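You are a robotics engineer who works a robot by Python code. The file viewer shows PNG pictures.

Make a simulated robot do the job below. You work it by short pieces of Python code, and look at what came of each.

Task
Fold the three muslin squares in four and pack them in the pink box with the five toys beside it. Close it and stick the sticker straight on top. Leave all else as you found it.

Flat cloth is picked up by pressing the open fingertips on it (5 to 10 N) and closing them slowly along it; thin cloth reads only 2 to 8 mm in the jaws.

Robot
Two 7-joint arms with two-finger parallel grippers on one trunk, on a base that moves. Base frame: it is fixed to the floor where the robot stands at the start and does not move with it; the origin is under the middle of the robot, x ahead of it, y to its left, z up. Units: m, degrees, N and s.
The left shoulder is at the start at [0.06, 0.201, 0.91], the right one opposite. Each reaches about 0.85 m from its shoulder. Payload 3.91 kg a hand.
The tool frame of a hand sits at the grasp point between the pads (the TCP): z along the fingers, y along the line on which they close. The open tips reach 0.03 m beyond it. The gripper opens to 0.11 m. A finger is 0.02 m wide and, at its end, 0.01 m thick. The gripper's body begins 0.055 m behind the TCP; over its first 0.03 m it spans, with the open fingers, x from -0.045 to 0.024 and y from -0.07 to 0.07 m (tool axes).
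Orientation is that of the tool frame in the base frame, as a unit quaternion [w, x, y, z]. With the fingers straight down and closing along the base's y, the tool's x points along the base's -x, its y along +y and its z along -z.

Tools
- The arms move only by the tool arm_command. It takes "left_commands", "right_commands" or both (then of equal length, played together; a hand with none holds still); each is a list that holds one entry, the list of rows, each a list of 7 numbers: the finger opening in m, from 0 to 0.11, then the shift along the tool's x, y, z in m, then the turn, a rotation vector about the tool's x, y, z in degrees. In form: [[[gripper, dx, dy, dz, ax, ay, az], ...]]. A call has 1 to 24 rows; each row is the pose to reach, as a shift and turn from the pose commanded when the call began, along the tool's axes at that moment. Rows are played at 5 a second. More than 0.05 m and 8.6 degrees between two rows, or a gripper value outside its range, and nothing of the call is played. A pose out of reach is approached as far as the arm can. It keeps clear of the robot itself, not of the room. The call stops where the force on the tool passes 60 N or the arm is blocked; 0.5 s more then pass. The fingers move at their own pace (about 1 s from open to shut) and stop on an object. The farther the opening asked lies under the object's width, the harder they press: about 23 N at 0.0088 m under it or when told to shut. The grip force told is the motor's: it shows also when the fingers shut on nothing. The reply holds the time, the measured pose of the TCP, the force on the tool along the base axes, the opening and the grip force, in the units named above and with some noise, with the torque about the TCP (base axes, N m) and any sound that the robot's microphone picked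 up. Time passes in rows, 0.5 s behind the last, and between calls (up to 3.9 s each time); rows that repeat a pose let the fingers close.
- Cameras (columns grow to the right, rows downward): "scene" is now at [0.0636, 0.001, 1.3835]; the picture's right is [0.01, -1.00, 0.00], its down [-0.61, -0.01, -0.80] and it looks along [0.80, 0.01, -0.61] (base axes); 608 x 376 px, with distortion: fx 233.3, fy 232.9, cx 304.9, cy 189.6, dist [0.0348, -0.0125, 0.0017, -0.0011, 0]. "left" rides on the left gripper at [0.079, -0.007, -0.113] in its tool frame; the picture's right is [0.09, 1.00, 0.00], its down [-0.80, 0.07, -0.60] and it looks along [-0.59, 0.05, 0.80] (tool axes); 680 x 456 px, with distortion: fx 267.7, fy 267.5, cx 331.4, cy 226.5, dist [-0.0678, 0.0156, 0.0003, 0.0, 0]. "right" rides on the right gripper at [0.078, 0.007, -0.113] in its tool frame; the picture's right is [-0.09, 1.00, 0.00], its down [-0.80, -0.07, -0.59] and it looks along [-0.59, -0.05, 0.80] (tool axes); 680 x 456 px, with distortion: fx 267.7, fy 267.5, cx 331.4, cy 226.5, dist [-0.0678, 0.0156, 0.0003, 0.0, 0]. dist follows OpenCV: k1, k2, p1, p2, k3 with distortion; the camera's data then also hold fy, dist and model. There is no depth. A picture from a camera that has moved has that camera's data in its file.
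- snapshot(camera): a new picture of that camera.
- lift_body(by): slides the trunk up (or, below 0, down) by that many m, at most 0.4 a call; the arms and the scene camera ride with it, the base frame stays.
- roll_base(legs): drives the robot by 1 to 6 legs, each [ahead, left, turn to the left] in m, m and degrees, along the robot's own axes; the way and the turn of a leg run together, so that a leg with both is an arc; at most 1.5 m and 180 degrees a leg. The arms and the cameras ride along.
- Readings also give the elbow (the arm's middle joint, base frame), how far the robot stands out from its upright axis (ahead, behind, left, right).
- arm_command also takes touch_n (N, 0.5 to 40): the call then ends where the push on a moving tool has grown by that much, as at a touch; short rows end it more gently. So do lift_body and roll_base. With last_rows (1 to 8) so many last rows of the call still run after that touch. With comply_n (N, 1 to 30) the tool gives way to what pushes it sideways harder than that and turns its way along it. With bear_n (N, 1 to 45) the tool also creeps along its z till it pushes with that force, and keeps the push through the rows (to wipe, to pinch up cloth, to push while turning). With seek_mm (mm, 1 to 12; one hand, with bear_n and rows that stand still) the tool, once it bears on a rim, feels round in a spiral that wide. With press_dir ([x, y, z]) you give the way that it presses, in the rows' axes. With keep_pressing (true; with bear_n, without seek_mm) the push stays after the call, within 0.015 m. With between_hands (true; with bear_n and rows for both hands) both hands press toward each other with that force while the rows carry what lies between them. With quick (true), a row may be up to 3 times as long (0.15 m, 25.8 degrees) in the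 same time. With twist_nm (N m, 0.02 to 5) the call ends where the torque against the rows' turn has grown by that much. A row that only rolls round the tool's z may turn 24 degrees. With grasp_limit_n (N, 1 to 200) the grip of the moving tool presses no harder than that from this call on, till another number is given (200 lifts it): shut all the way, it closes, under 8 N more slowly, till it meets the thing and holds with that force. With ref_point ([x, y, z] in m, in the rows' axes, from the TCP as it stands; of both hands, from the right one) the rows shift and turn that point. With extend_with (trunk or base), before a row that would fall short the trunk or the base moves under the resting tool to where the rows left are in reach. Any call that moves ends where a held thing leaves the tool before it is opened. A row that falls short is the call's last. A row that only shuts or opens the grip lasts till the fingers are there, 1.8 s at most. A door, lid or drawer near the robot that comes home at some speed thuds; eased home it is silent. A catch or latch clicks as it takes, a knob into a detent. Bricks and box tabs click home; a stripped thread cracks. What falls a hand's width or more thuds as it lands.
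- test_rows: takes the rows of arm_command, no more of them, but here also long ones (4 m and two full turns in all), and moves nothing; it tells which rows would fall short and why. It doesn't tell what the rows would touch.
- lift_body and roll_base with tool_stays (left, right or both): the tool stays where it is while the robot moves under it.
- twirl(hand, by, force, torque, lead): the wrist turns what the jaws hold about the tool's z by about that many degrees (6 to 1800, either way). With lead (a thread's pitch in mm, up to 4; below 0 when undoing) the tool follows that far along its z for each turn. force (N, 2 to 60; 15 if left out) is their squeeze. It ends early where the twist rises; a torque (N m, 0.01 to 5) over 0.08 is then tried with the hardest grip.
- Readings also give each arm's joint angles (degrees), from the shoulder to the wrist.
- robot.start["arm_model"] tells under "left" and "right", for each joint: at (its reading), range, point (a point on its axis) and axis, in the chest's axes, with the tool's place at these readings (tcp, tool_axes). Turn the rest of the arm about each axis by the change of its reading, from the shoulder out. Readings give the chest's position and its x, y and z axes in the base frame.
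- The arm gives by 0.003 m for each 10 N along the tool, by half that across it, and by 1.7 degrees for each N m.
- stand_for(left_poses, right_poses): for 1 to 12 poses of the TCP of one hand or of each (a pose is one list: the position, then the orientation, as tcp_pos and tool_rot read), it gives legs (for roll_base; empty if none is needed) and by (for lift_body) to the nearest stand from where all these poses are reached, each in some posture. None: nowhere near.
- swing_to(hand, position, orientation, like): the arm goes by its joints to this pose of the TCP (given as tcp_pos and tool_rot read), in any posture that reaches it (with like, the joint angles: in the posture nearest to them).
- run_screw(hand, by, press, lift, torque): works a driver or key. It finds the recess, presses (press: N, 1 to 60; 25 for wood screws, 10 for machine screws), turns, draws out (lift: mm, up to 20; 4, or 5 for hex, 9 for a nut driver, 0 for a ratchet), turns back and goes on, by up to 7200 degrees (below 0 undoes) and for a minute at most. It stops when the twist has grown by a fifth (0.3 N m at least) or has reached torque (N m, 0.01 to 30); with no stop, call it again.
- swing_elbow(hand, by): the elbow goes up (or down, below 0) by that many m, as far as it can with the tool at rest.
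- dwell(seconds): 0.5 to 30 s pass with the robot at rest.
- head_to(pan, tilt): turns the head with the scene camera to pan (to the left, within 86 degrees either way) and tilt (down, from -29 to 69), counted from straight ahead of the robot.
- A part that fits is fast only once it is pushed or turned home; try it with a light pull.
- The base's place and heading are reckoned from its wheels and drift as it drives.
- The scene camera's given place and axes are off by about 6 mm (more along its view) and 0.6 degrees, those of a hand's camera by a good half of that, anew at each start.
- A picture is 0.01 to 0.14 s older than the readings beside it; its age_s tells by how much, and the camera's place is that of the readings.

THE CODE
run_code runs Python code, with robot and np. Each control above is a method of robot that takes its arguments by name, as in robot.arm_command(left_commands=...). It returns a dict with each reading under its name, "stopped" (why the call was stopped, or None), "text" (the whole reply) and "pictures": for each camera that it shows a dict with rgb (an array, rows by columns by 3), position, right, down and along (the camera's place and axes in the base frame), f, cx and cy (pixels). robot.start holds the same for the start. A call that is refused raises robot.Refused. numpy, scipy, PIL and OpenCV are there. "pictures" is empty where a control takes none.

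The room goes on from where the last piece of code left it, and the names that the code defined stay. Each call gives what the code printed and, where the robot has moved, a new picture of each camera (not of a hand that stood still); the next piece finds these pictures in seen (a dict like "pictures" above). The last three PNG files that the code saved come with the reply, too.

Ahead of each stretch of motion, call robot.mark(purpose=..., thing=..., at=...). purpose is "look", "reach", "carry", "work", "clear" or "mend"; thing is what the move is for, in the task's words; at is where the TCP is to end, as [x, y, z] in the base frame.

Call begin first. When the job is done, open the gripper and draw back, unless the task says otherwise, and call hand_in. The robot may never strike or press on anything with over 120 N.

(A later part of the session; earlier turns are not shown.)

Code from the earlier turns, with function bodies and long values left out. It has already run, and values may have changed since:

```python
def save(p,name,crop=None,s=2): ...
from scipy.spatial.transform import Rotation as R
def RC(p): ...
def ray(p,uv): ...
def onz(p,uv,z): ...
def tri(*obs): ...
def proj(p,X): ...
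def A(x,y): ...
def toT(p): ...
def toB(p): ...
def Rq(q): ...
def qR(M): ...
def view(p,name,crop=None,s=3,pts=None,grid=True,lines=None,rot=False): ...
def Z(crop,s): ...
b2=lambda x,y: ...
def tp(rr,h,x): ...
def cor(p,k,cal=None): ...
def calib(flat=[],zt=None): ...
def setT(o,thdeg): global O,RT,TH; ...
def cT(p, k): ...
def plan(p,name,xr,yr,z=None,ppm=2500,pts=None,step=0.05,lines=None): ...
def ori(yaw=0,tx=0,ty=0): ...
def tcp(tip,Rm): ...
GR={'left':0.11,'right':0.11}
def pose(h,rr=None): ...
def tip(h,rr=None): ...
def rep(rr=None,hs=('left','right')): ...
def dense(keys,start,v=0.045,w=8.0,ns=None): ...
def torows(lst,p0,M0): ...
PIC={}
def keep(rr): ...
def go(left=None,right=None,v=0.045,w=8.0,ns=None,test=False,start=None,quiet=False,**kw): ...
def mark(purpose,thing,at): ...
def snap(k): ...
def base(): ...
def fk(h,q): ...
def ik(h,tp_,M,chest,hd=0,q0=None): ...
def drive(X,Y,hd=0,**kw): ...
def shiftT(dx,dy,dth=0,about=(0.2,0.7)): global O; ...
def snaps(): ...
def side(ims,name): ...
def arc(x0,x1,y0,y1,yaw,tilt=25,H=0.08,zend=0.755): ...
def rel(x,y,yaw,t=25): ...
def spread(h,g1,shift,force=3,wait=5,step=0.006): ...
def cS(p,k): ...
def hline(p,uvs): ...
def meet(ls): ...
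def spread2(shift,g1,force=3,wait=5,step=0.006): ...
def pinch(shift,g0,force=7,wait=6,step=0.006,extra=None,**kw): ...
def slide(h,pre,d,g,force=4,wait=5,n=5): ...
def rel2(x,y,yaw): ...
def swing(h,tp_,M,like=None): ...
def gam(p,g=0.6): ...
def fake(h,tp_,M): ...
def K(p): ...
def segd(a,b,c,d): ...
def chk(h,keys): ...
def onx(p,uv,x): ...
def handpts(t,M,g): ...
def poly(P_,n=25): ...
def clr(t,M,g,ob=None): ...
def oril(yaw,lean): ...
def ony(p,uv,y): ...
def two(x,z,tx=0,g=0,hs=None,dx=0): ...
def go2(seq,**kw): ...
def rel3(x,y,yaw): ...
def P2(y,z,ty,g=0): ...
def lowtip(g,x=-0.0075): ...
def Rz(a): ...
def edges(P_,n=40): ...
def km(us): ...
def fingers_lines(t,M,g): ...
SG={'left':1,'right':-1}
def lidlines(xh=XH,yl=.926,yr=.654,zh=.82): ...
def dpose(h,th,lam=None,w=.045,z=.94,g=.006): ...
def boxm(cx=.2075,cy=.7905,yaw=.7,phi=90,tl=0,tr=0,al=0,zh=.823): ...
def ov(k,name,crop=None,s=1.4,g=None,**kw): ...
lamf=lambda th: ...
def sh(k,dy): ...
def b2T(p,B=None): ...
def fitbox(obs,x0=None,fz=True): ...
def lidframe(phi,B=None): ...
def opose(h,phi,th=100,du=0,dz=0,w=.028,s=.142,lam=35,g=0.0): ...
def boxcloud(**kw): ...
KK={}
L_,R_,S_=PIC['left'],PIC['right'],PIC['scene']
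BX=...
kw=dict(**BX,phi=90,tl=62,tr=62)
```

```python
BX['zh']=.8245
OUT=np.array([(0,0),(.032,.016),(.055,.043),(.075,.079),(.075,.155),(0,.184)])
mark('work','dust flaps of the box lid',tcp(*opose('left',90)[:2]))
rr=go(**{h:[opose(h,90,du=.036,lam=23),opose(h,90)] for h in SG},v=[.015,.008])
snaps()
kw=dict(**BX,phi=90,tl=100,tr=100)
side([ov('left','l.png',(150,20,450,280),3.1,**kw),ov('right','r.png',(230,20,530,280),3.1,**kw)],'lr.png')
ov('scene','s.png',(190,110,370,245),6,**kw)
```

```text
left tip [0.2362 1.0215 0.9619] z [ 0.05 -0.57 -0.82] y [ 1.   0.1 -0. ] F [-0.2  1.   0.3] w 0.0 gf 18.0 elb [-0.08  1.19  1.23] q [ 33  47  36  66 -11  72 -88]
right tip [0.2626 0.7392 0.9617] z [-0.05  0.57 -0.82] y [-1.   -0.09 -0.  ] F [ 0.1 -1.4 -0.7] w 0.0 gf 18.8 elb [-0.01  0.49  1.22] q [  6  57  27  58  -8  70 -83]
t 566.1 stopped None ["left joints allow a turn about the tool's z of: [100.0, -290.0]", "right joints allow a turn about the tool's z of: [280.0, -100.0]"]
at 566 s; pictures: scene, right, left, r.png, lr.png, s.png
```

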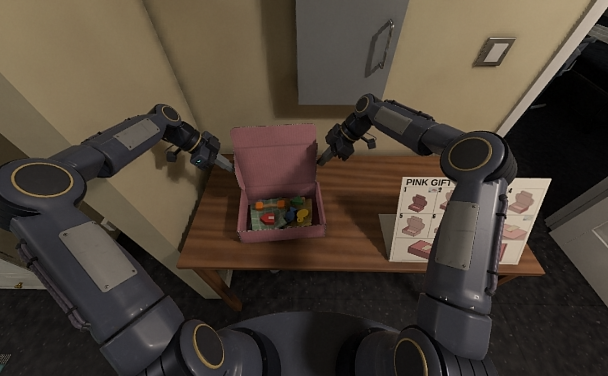

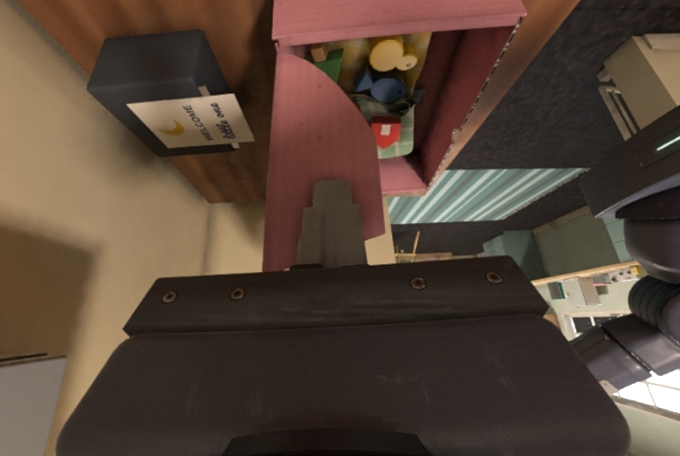

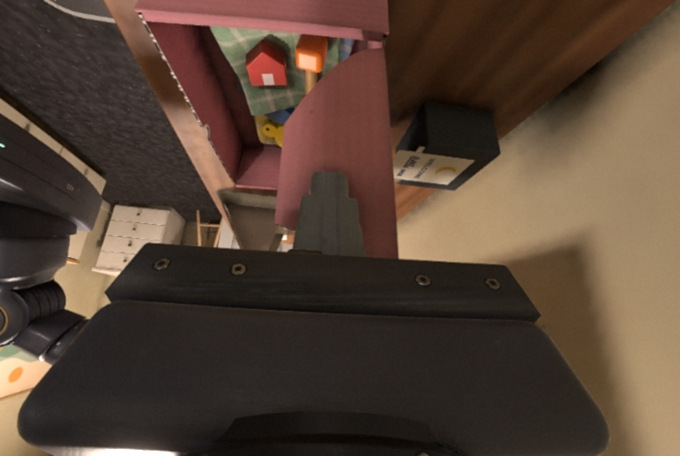

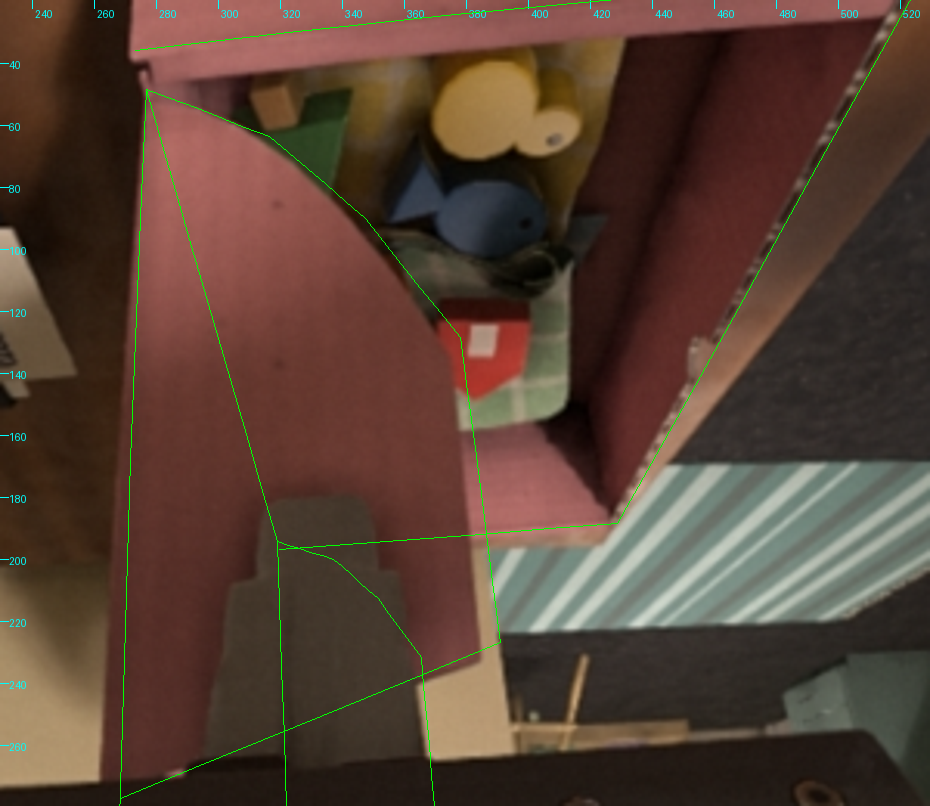

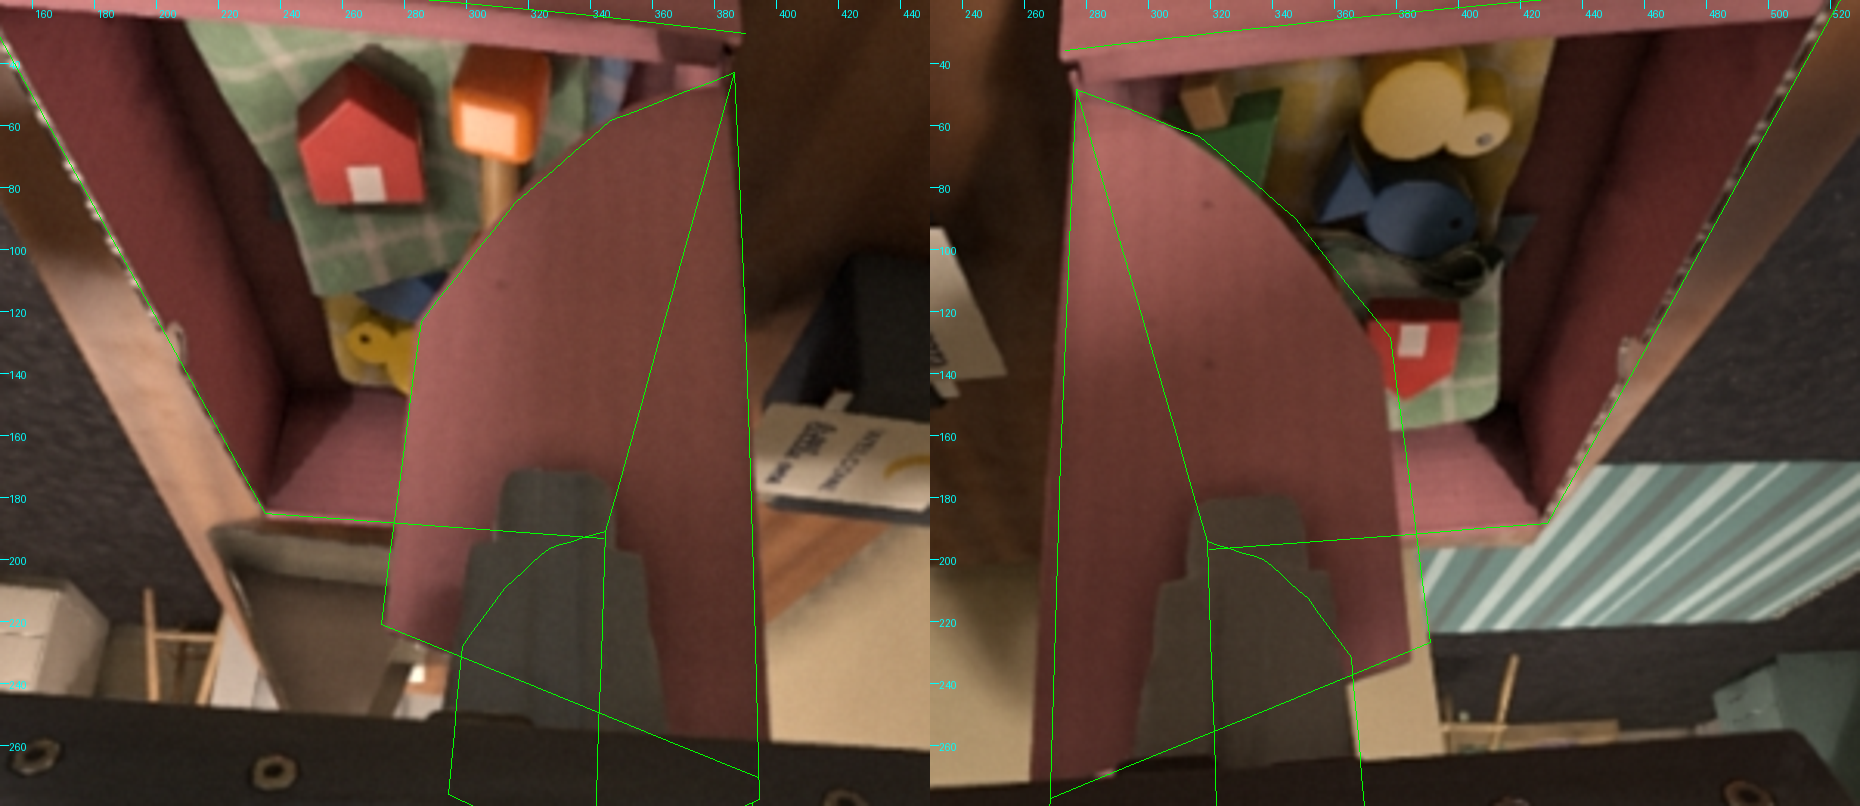

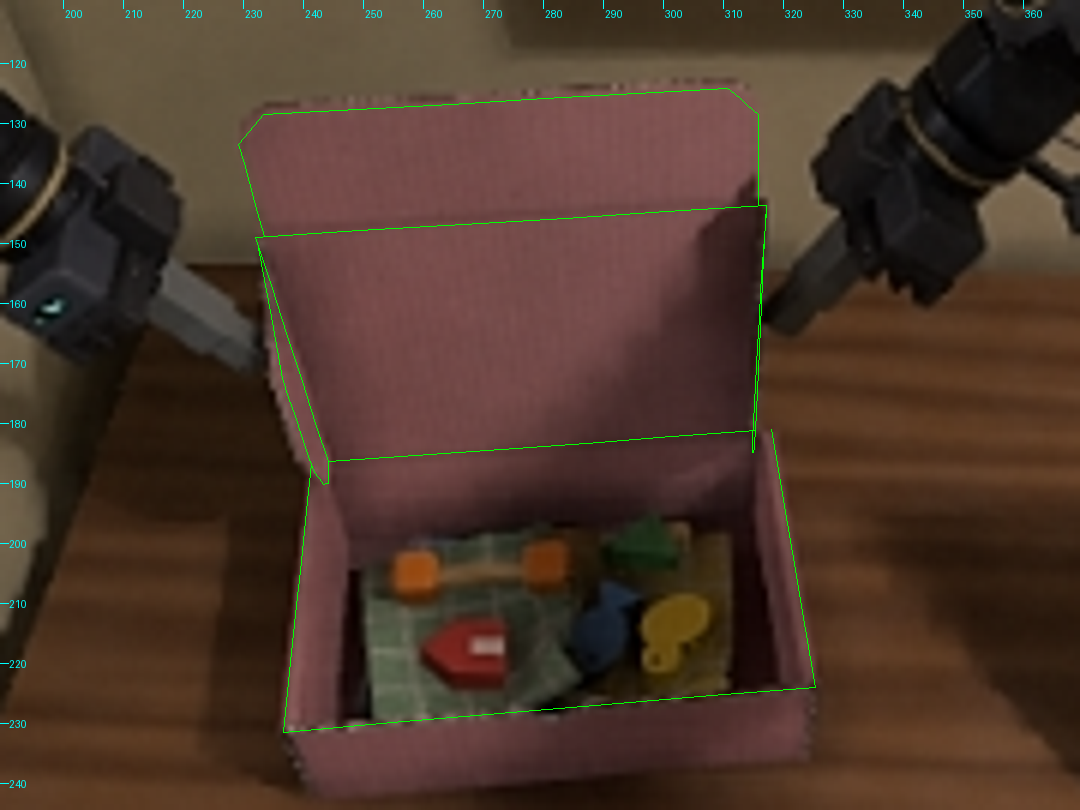

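```python
phis=np.linspace(91,21,17)[1:]
KL=[opose('left',p,w=.03,du=-.0025*min(1,(i+1)/2)) for i,p in enumerate(phis)]; KR=[opose('right',p,w=.03,du=0) for p in phis]
mark('work','box lid',tcp(*KL[-1][:2]))
rr=go(left=KL,right=KR)
snaps()
kw=dict(**BX,phi=21,tl=100,tr=100)
side([ov('left','l.png',(130,20,530,280),2.35,**kw),ov('right','r.png',(130,20,530,280),2.35,**kw)],'lr.png')
ov('scene','s.png',(190,130,370,265),6,**kw)
```

```text
left tip [0.1211 1.0062 0.8417] z [ 0.05 -0.57 -0.82] y [ 1.   0.1 -0. ] F [-0.2 -0.2  0.3] w 0.0 gf 18.3 elb [-0.12  1.23  1.23] q [ 46  44  35  99 -12  45 -96]
right tip [0.1465 0.7287 0.8413] z [-0.05  0.57 -0.82] y [-1.   -0.09 -0.  ] F [-0.3  0.5 -0.6] w 0.0 gf 18.3 elb [-0.03  0.44  1.23] q [ 17  53  26  93  -9  40 -88]
t 569.6 stopped None ["left joints allow a turn about the tool's z of: [110.0, -320.0]", "right joints allow a turn about the tool's z of: [310.0, -120.0]"]
at 570 s; pictures: scene, right, left, r.png, lr.png, s.png
```

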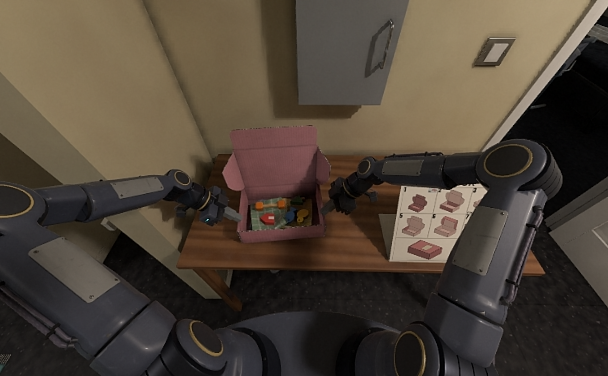

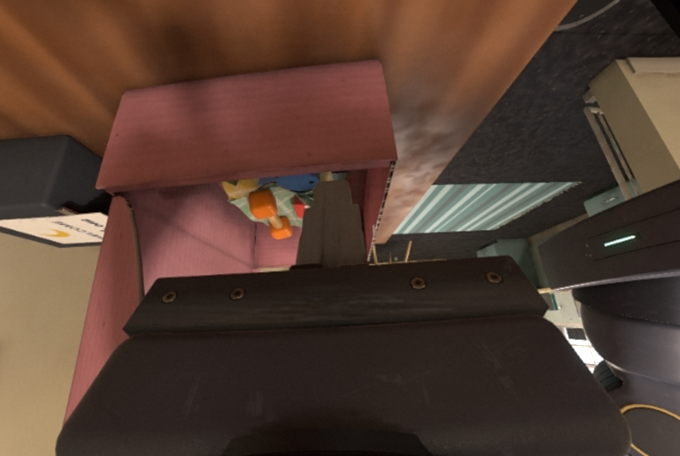

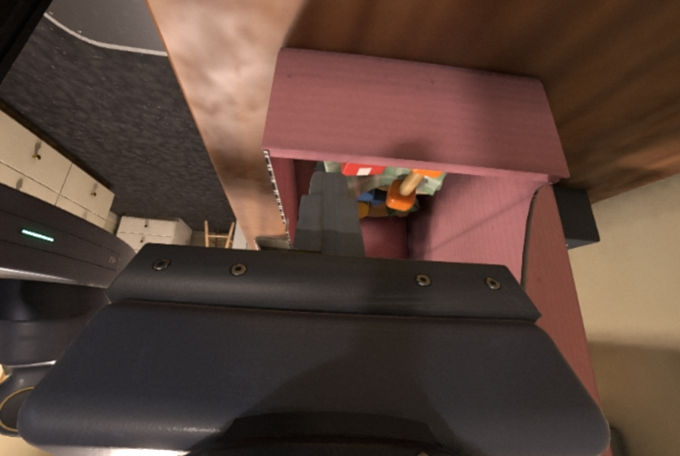

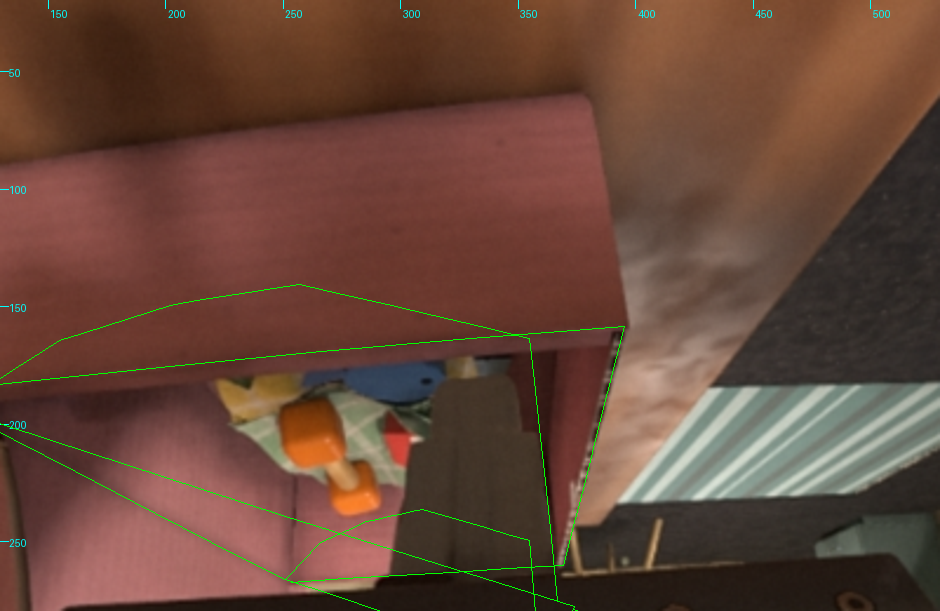

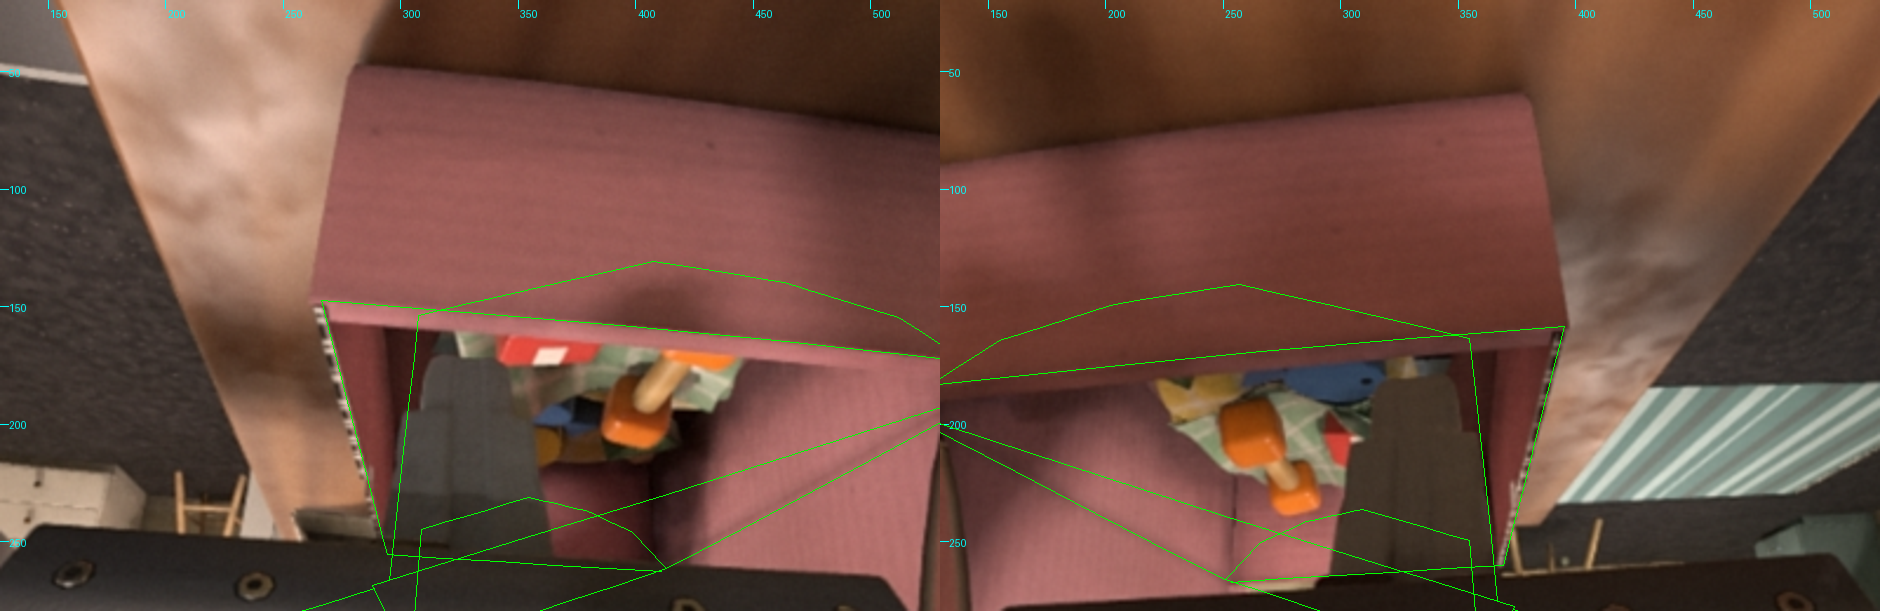

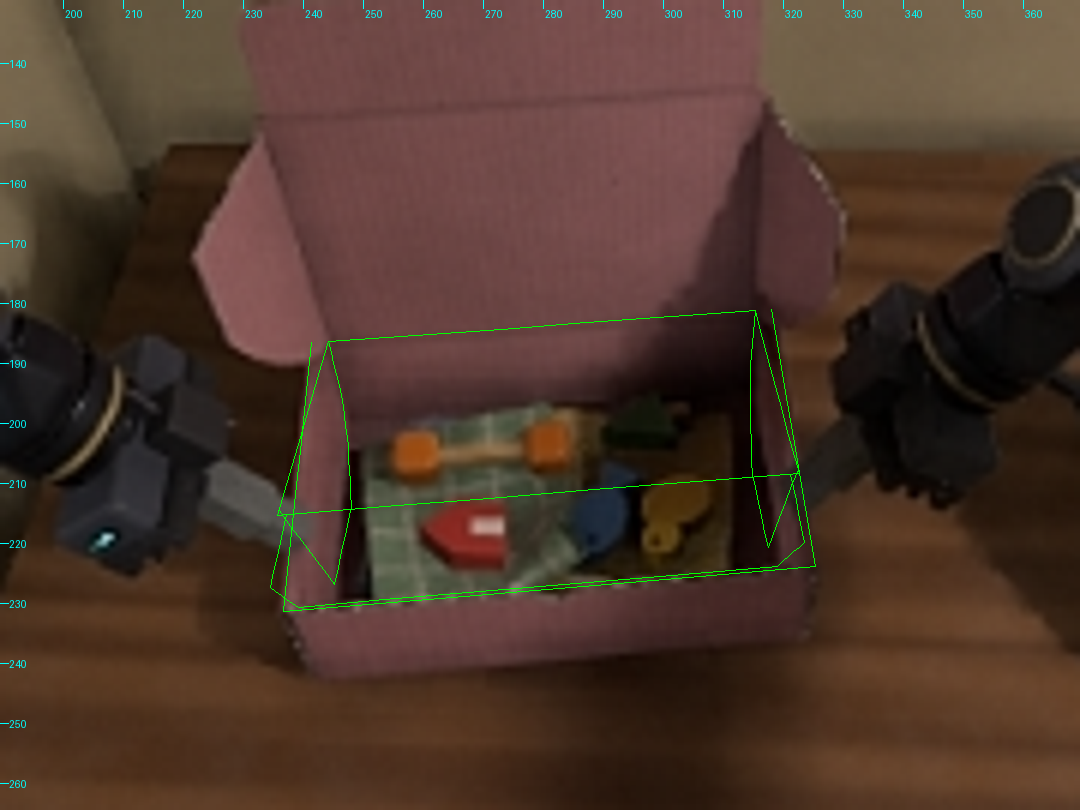

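```python
def bpose(h,phi,th=101,du=0,dz=0,db=0,s=.14,lam=35,g=.044,dl=18,rho=None,ovl=None):
    sg=SG[h]; H,es,en,ey=lidframe(phi)
    rho=10+.55*(90-phi) if rho is None else rho
    M=Rz(BX['yaw'])@R.from_rotvec(np.radians([0,-rho,0])).as_matrix()@oril(-sg*(90+dl),lam)
    c=sg*M[:,1]                         # from near finger to far finger
    w=-(g*c)@en-.0015; inw=-(g*c)@ey*sg
    un=w/np.tan(np.radians(th))+.0013   # near corner, outward of the crease
    uf=un-inw if ovl is None else -ovl
    F=H+es*s-en*(.0015+db)+ey*sg*(.1368+uf+du)+[0,0,dz]
    return (F-c*g/2+.01*M[:,0],M,g)
def showclr(h,keys,ob,start=None,v=.035):
    D=dense({h:keys},{h:start or (*pose(h),GR[h])},v,8,None)[h]; out=[]
    for a in D:
        t=a[0]+.03*a[1][:,2]; c=clr(t,a[1],a[2],ob)[0]; out.append([c[k] for k in ob]+[handpts(t,a[1],a[2])[:,1].max()])
    out=np.array(out); print(h,len(D),'rows')
    for i,k in enumerate(list(ob)+['Ymax']): print('  ',k,(out[:,i]*1000).round().astype(int).tolist())
KK={}
for h in SG:
    sg=SG[h]; t0=tip(h); M0=pose(h)[1]
    p3=bpose(h,89,du=.042,dz=.04,db=.006,lam=22,g=.05); p4=bpose(h,89,du=.036,db=.006,lam=24,g=.05); p5=bpose(h,89,db=.002)
    k1=(np.array([t0[0]+.02,t0[1]+sg*.025,.94]),oril(-sg*97+5,27),.03)
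    k2=(np.array([p3[0][0]-.045,p3[0][1],1.002]),p3[1],.05)
    KK[h]=[k1,k2,p3,p4,p5]
    showclr(h,KK[h],boxcloud(phi=89,tl=63,tr=63))
    PH=[bpose(h,p) for p in(89,70,55,40)]
    for p,k in zip((89,70,55,40),PH): print(p,k[0].round(3),clr(*k,boxcloud(phi=p,tl=101,tr=101))[0],handpts(*k)[:,1].max().round(3))
    chk(h,KK[h]+PH[1:])
D=go(left=KK['left'],right=KK['right'],v=[.04,.035,.03,.02,.01],test=True)
```

```text
left 13 rows
   dust [10, 8, 20, 29, 11, 10, 16, 15, 14, 9, 5, 1, 1]
   lid [79, 74, 69, 61, 53, 41, 33, 17, 20, 18, 14, 5, 3]
   wall [38, 64, 89, 112, 140, 165, 175, 173, 169, 148, 128, 123, 120]
   card [500, 506, 513, 519, 526, 534, 539, 544, 547, 546, 541, 532, 511]
   cab [359, 351, 342, 335, 328, 314, 298, 279, 268, 267, 265, 260, 248]
   Ymax [1202, 1201, 1200, 1198, 1202, 1208, 1208, 1208, 1208, 1208, 1206, 1205, 1203]
89 [0.258 1.013 0.955] {'dust': 0.002, 'lid': 0.002, 'wall': 0.12, 'card': 0.51, 'cab': 0.249} 1.203
70 [0.214 1.009 0.945] {'dust': 0.001, 'lid': 0.003, 'wall': 0.104, 'card': 0.498, 'cab': 0.291} 1.195
55 [0.184 1.006 0.926] {'dust': 0.002, 'lid': 0.003, 'wall': 0.082, 'card': 0.491, 'cab': 0.327} 1.19
40 [0.159 1.004 0.9  ] {'dust': 0.001, 'lid': 0.003, 'wall': 0.053, 'card': 0.487, 'cab': 0.362} 1.185
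[0.141 1.031 0.94 ] [  16.   31.    1.   88.    7.   63. -110.] err 0.0 elb [-0.12  1.13  1.32] card-forearm 0.653
[0.212 1.054 1.002] [  11.   33.    0.   72.    1.   70. -116.] err 0.0 elb [-0.11  1.11  1.32] card-forearm 0.67
[0.257 1.054 0.997] [  10.   41.    0.   59.    1.   75. -116.] err 0.0 elb [-0.07  1.11  1.29] card-forearm 0.667
[0.258 1.048 0.957] [  12.   44.    0.   61.    3.   70. -118.] err 0.0 elb [-0.06  1.11  1.27] card-forearm 0.658
[0.26  1.013 0.956] [  13.   48.    0.   58.   13.   76. -122.] err 0.0 elb [-0.04  1.11  1.25] card-forearm 0.655
[0.214 1.009 0.945] [  14.   36.    0.   82.   18.   56. -134.] err 0.0 elb [-0.09  1.12  1.3 ] card-forearm 0.646
[0.184 1.006 0.926] [  17.   30.    0.   97.   26.   42. -149.] err 0.0 elb [-0.12  1.13  1.32] card-forearm 0.638
[0.159 1.004 0.9  ] [  25.   29.    6.  109.   38.   28. -170.] err 0.0 elb [-0.14  1.15  1.32] card-forearm 0.635
right 13 rows
   dust [16, 13, 26, 35, 15, 8, 13, 12, 14, 9, 5, 1, 1]
   lid [85, 82, 77, 69, 57, 39, 29, 14, 20, 18, 14, 5, 3]
   wall [40, 66, 91, 114, 140, 163, 173, 172, 169, 148, 128, 123, 120]
   card [41, 35, 34, 47, 69, 106, 134, 140, 145, 136, 131, 133, 141]
   cab [248, 237, 224, 213, 199, 174, 150, 122, 105, 104, 104, 99, 96]
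   Ymax [729, 722, 718, 720, 728, 738, 746, 746, 746, 746, 749, 753, 772]
89 [0.282 0.751 0.955] {'dust': 0.002, 'lid': 0.002, 'wall': 0.12, 'card': 0.139, 'cab': 0.098} 0.772
70 [0.239 0.747 0.945] {'dust': 0.001, 'lid': 0.003, 'wall': 0.104, 'card': 0.109, 'cab': 0.162} 0.767
55 [0.208 0.744 0.926] {'dust': 0.002, 'lid': 0.003, 'wall': 0.082, 'card': 0.079, 'cab': 0.209} 0.764
40 [0.183 0.742 0.9  ] {'dust': 0.001, 'lid': 0.003, 'wall': 0.053, 'card': 0.065, 'cab': 0.252} 0.762
[0.167 0.704 0.94 ] [ -5.  42.   1.  83.   7.  61. -99.] err 0.0 elb [-0.07  0.51  1.31] card-forearm 0.171
[0.244 0.711 1.002] [ -11.   46.   -0.   63.    1.   70. -105.] err 0.0 elb [-0.05  0.54  1.3 ] card-forearm 0.25
[0.289 0.711 0.997] [ -10.   55.   -0.   47.    1.   77. -106.] err 0.0 elb [-0.02  0.56  1.26] card-forearm 0.242
[0.288 0.717 0.957] [  -8.   57.    0.   50.    3.   72. -108.] err 0.0 elb [-0.01  0.55  1.25] card-forearm 0.213
[0.284 0.751 0.956] [  -7.   62.    0.   45.   13.   76. -112.] err 0.0 elb [0.01 0.56 1.22] card-forearm 0.197
[0.239 0.747 0.945] [  -7.   48.    0.   75.   16.   53. -123.] err 0.0 elb [-0.04  0.53  1.28] card-forearm 0.181
[0.208 0.744 0.926] [  -6.   42.    0.   91.   23.   36. -136.] err 0.0 elb [-0.07  0.52  1.31] card-forearm 0.151
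[0.183 0.742 0.9  ] [  -4.   40.    1.  104.   42.   22. -161.] err 0.0 elb [-0.07  0.5   1.31] card-forearm 0.136
15 rows: every row is in reach
at 570 s; pictures: scene
```

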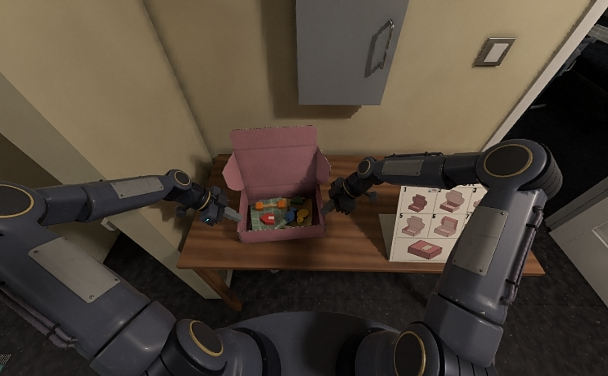

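```python
KK={}
for h in SG:
    sg=SG[h]; t0=tip(h); M0=pose(h)[1]
    p3=bpose(h,89,du=.045,dz=.045,db=.007,lam=22,g=.05); p4=bpose(h,89,du=.036,db=.006,lam=24,g=.05); p5=bpose(h,89,db=.002)
    k1=(np.array([t0[0]-.002,t0[1]+sg*.018,.94]),oril(-sg*95+5,30),.025)
    k2=(np.array([p3[0][0]-.06,p3[0][1],1.008]),p3[1],.05)
    KK[h]=[k1,k2,p3,p4,p5]
    showclr(h,KK[h],boxcloud(phi=89,tl=63,tr=63))
mark('mend','box lid corners',tcp(*KK['left'][-1][:2]))
rr=go(left=KK['left'],right=KK['right'],v=[.04,.035,.03,.02,.01])
snaps()
kw=dict(**BX,phi=89,tl=101,tr=101)
side([ov('left','l.png',(130,20,530,280),2.35,**kw),ov('right','r.png',(130,20,530,280),2.35,**kw)],'lr.png')
ov('scene','s.png',(190,110,370,245),6,**kw)
```

```text
left 13 rows
   dust [16, 22, 42, 43, 27, 25, 26, 20, 19, 11, 5, 1, 1]
   lid [82, 83, 83, 82, 70, 60, 48, 21, 23, 20, 14, 5, 3]
   wall [50, 84, 111, 136, 159, 176, 182, 179, 175, 151, 128, 123, 120]
   card [499, 506, 513, 520, 529, 537, 540, 546, 551, 548, 541, 531, 511]
   cab [359, 354, 353, 351, 342, 328, 311, 285, 270, 268, 265, 260, 248]
   Ymax [1203, 1203, 1203, 1202, 1207, 1212, 1211, 1211, 1211, 1210, 1206, 1204, 1203]
right 13 rows
   dust [18, 27, 46, 46, 30, 21, 22, 16, 19, 11, 5, 1, 1]
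   lid [86, 88, 88, 85, 70, 55, 42, 17, 23, 20, 14, 5, 3]
   wall [50, 85, 112, 135, 157, 173, 179, 178, 175, 151, 128, 123, 120]
   card [42, 40, 47, 61, 77, 104, 131, 139, 146, 136, 131, 133, 141]
   cab [249, 241, 237, 231, 212, 188, 164, 127, 104, 103, 104, 100, 96]
   Ymax [731, 725, 723, 725, 731, 737, 743, 743, 743, 744, 749, 753, 772]
left tip [0.2602 1.0143 0.9557] z [ 0.03 -0.55 -0.84] y [ 0.96 -0.22  0.17] F [0.6 3.  0. ] w 0.0439 gf 0.1 elb [-0.05  1.18  1.2 ] q [  31   53   41   58  -19   77 -105]
right tip [0.2847 0.7508 0.9559] z [-0.08  0.54 -0.84] y [-0.9  -0.4  -0.18] F [-0.4 -2.4 -0.8] w 0.0434 gf 0.0 elb [0.01 0.51 1.19] q [   4   64   31   46  -15   76 -101]
t 573.5 stopped None ["left joints allow a turn about the tool's z of: [80.0, -300.0]", "right joints allow a turn about the tool's z of: [290.0, -80.0]"]
at 573 s; pictures: scene, right, left, r.png, lr.png, s.png
```

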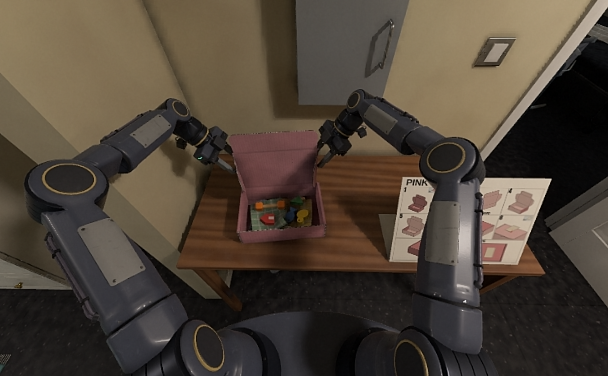

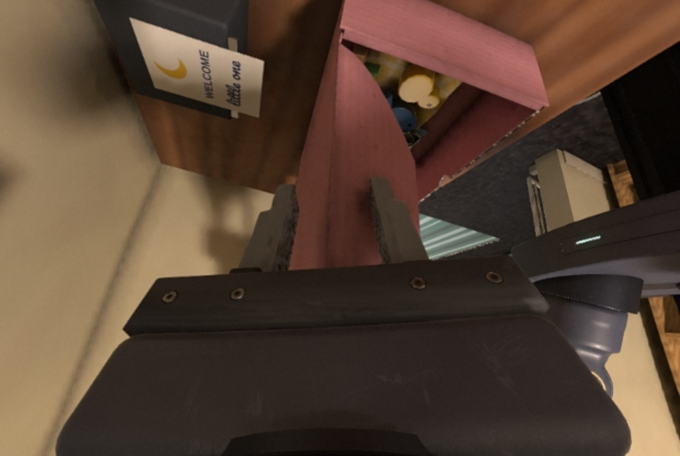

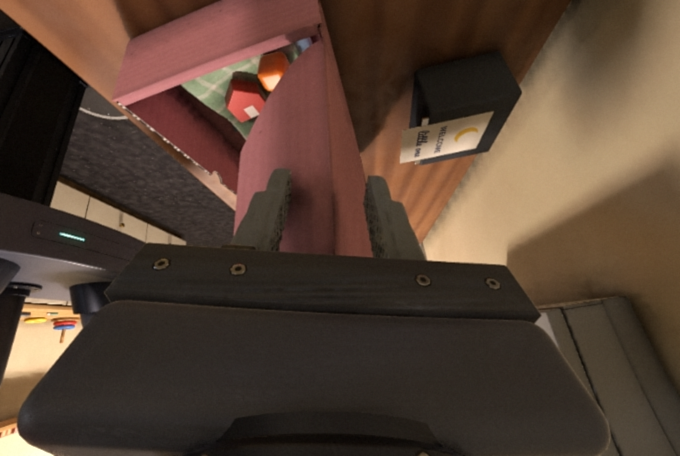

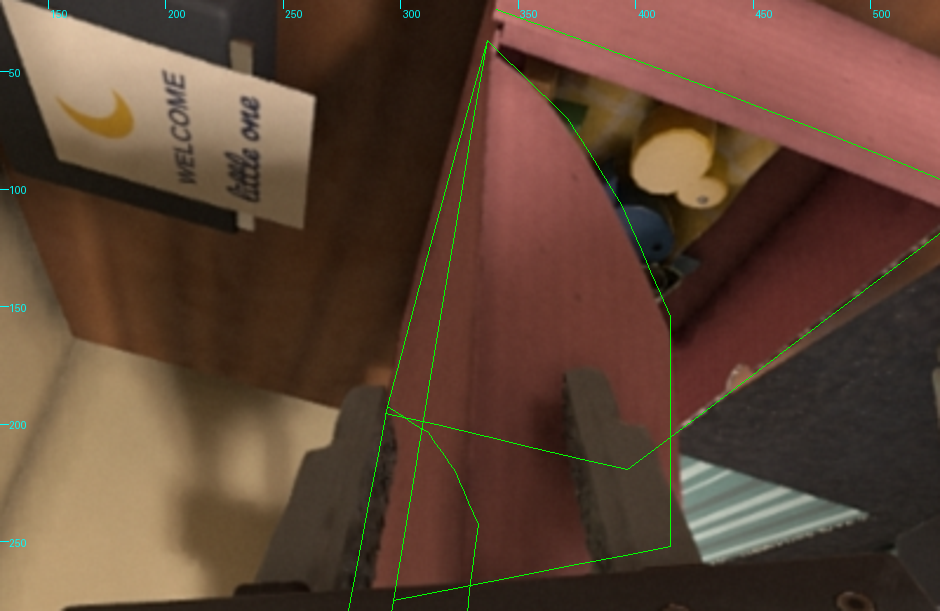

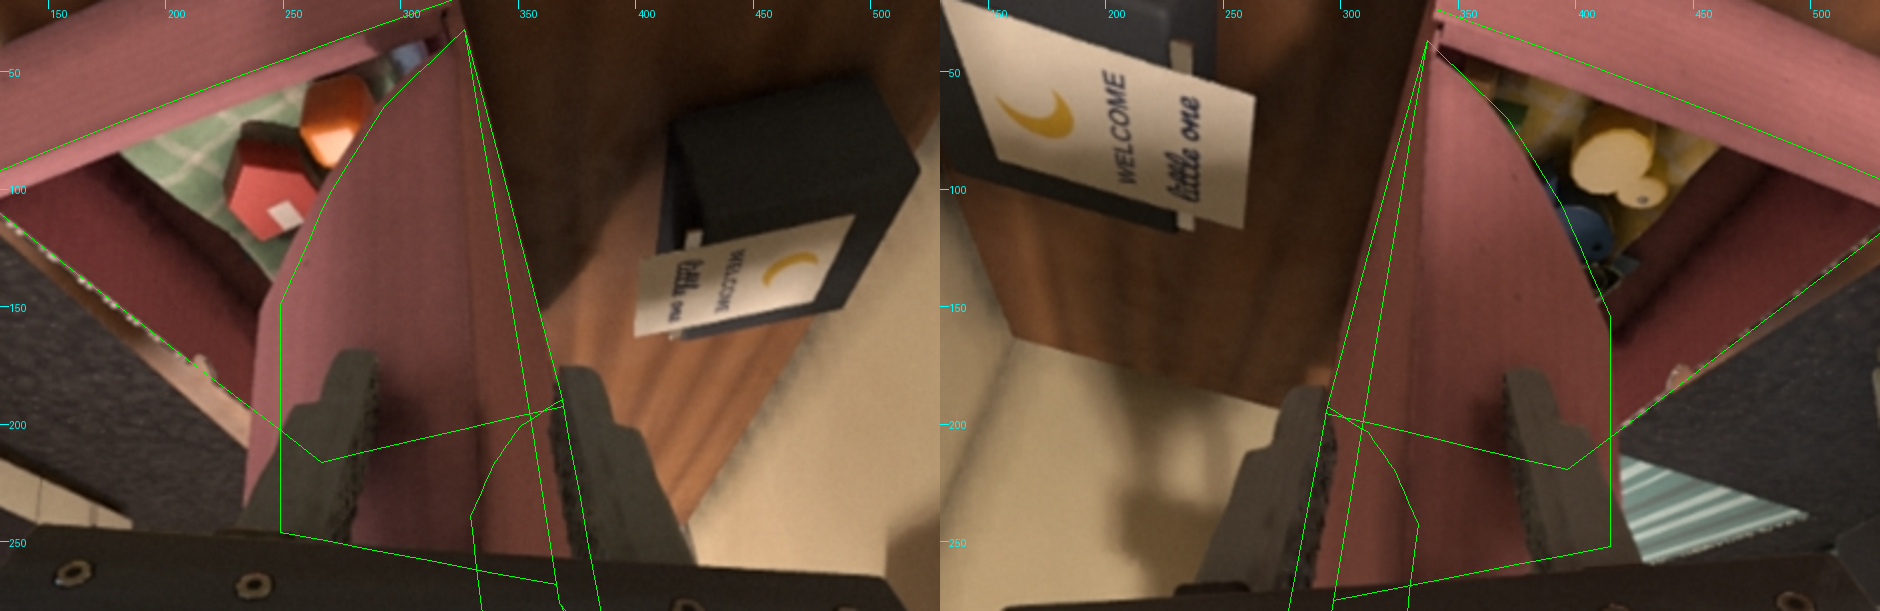

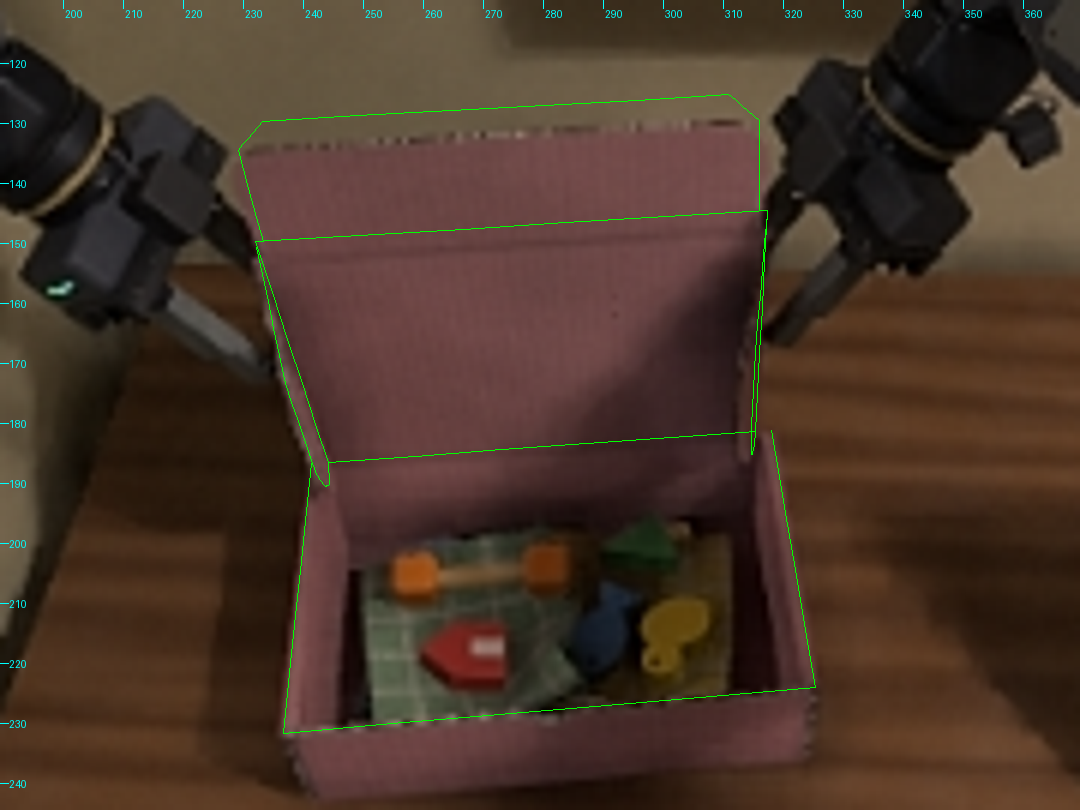

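```python
rhof=lambda p:10+.3*(90-p)
phis=np.linspace(89,48,11)[1:]
KL=[bpose('left',p,rho=rhof(p)) for p in phis]; KR=[bpose('right',p,rho=rhof(p)) for p in phis]
mark('work','box lid',tcp(*KL[-1][:2]))
rr=go(left=KL,right=KR)
snaps()
kw=dict(**BX,phi=48,tl=101,tr=101)
side([ov('left','l.png',(130,0,530,280),2.35,**kw),ov('right','r.png',(130,0,530,280),2.35,**kw)],'lr.png')
ov('scene','s.png',(190,130,370,265),6,**kw)
```

```text
left tip [0.1678 1.0037 0.9177] z [ 0.2  -0.54 -0.82] y [ 0.9  -0.22  0.37] F [0.5 1.3 2.2] w 0.0444 gf 1.2 elb [-0.14  1.22  1.25] q [  49   40   46   96  -18   46 -112]
right tip [0.1919 0.7446 0.9185] z [ 0.1   0.56 -0.82] y [-0.85 -0.38 -0.37] F [ 0.5 -0.4  0.9] w 0.0437 gf 1.8 elb [-0.05  0.44  1.25] q [  16   47   33   90  -16   41 -103]
t 576.1 stopped None ["left joints allow a turn about the tool's z of: [90.0, -330.0]", "right joints allow a turn about the tool's z of: [330.0, -100.0]"]
at 576 s; pictures: scene, right, left, r.png, lr.png, s.png
```

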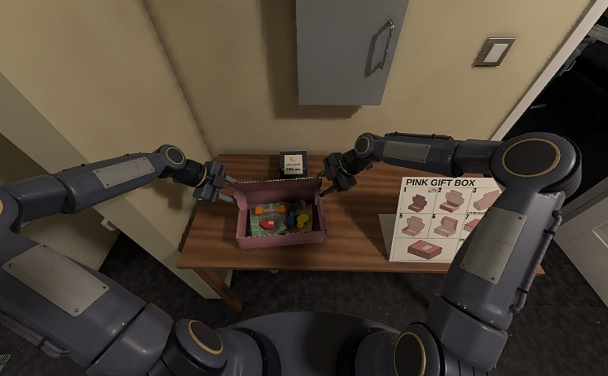

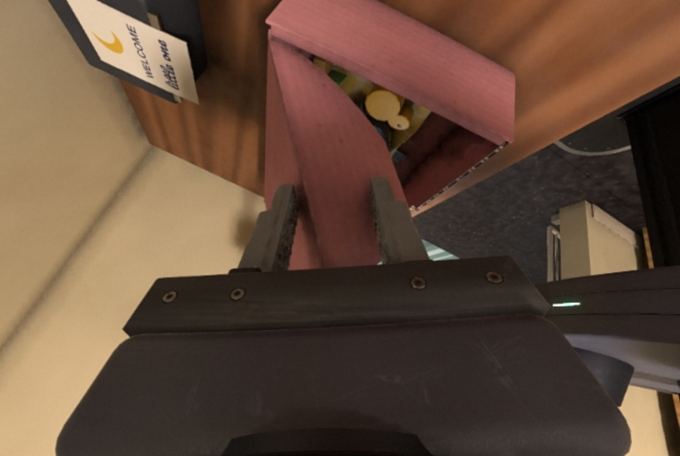

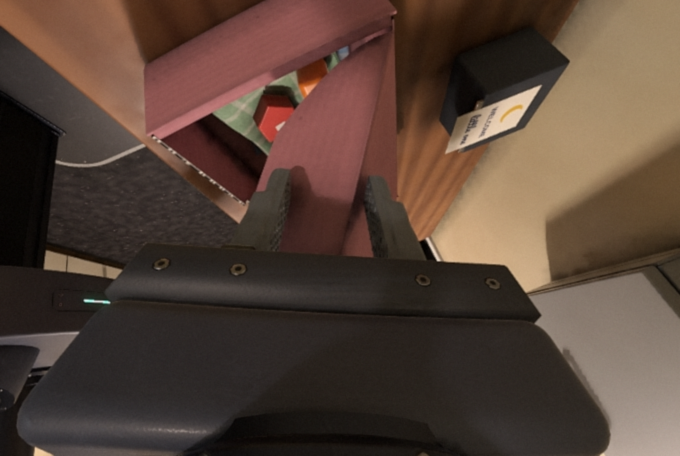

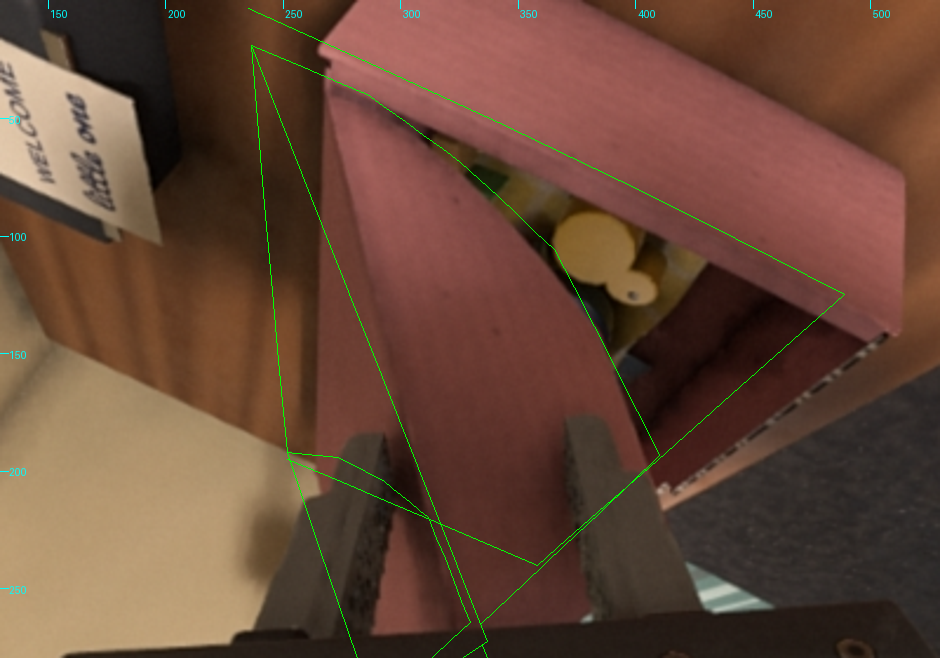

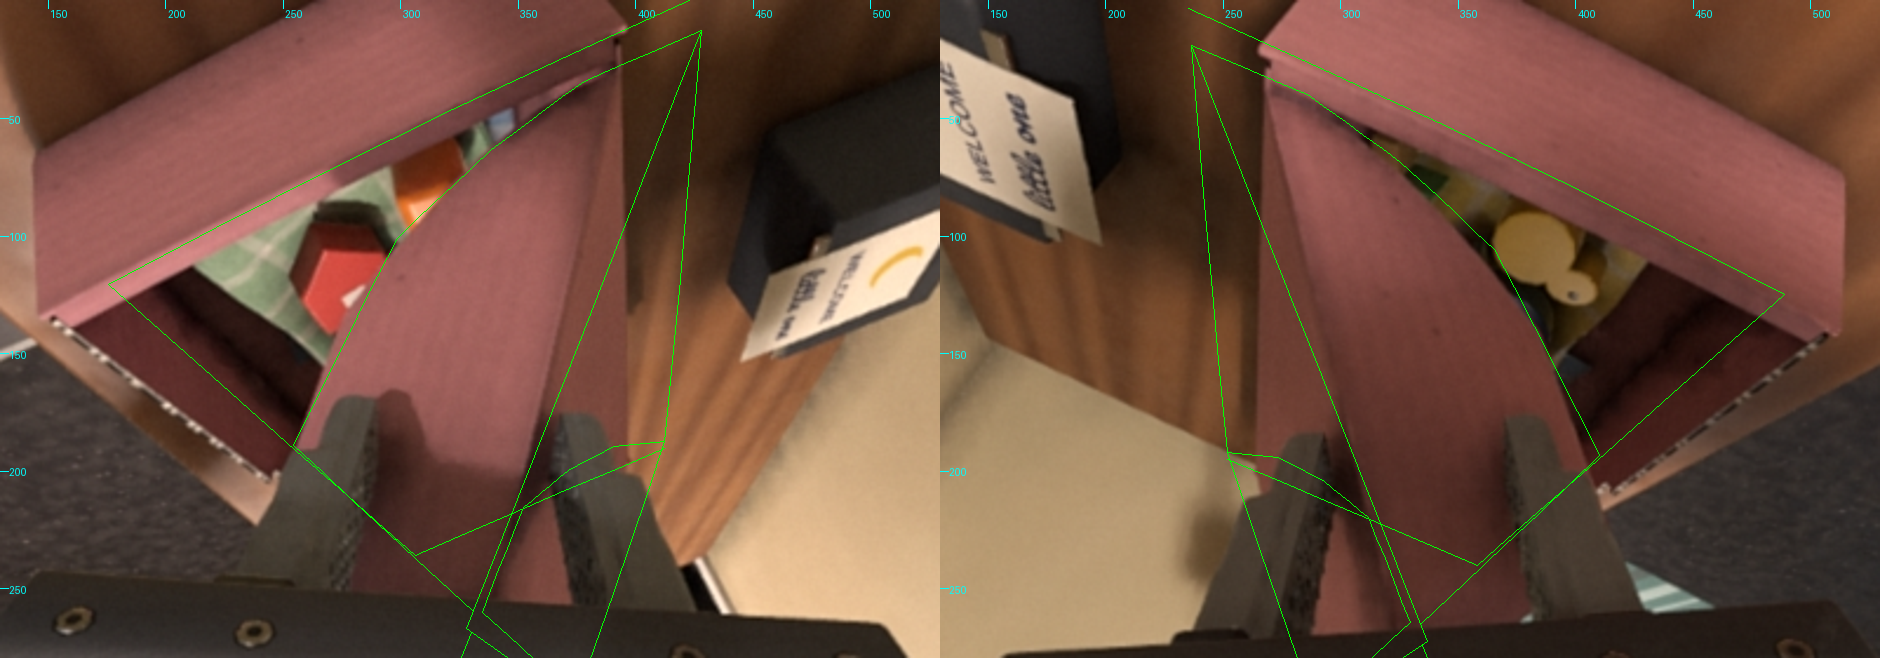

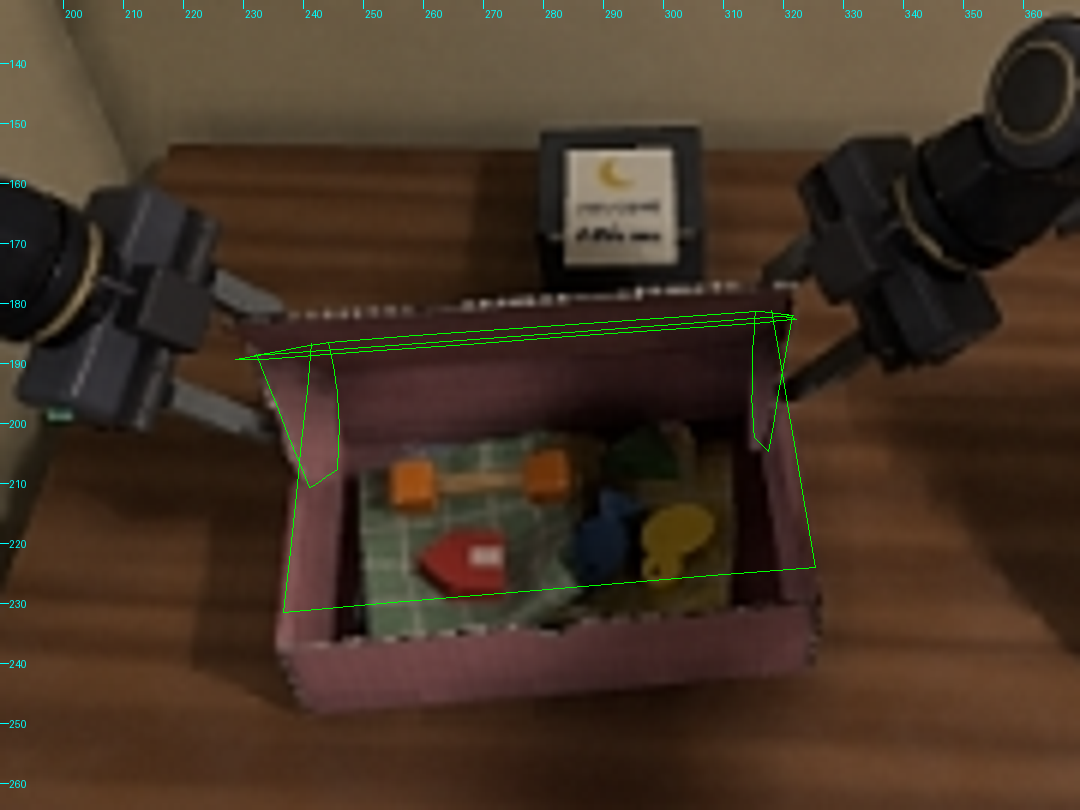

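```python
L_,R_,S_=PIC['left'],PIC['right'],PIC['scene']
BX=fitbox([(S_,(235.3,237),(-.097,.148,0),1),(S_,(326.5,230),(-.097,-.148,0),1),(L_,(145,135),(-.097,.148,0),1),(L_,(396,13),(.097,.148,0),.5),(L_,(243,205),(-.097,-.148,0),.5),(R_,(513,141),(-.097,-.148,0),1),(R_,(265,21),(.097,-.148,0),.5),(R_,(414,211),(-.097,.148,0),.5)])
kw=dict(**BX,phi=54,tl=101,tr=101)
side([ov('left','l.png',(130,0,530,280),2.35,**kw),ov('right','r.png',(130,0,530,280),2.35,**kw)],'lr.png')
side([view(gam(L_,.7),'l.png',(290,0,410,100),7),view(gam(R_,.7),'r.png',(250,0,370,100),7)],'z.png')
ov('scene','s.png',(190,130,370,265),6,**kw)
```

```text
[0.1656 0.8743 5.4705 0.8208] [  0.4   2.5  -0.5   1.4  -1.9  -3.   -3.4  -2.9  24.3  17.2   3.6  -2.6
   4.3  -0.6 -20.8  16.7  -2.2]
at 576 s; pictures: r.png, z.png, s.png
```

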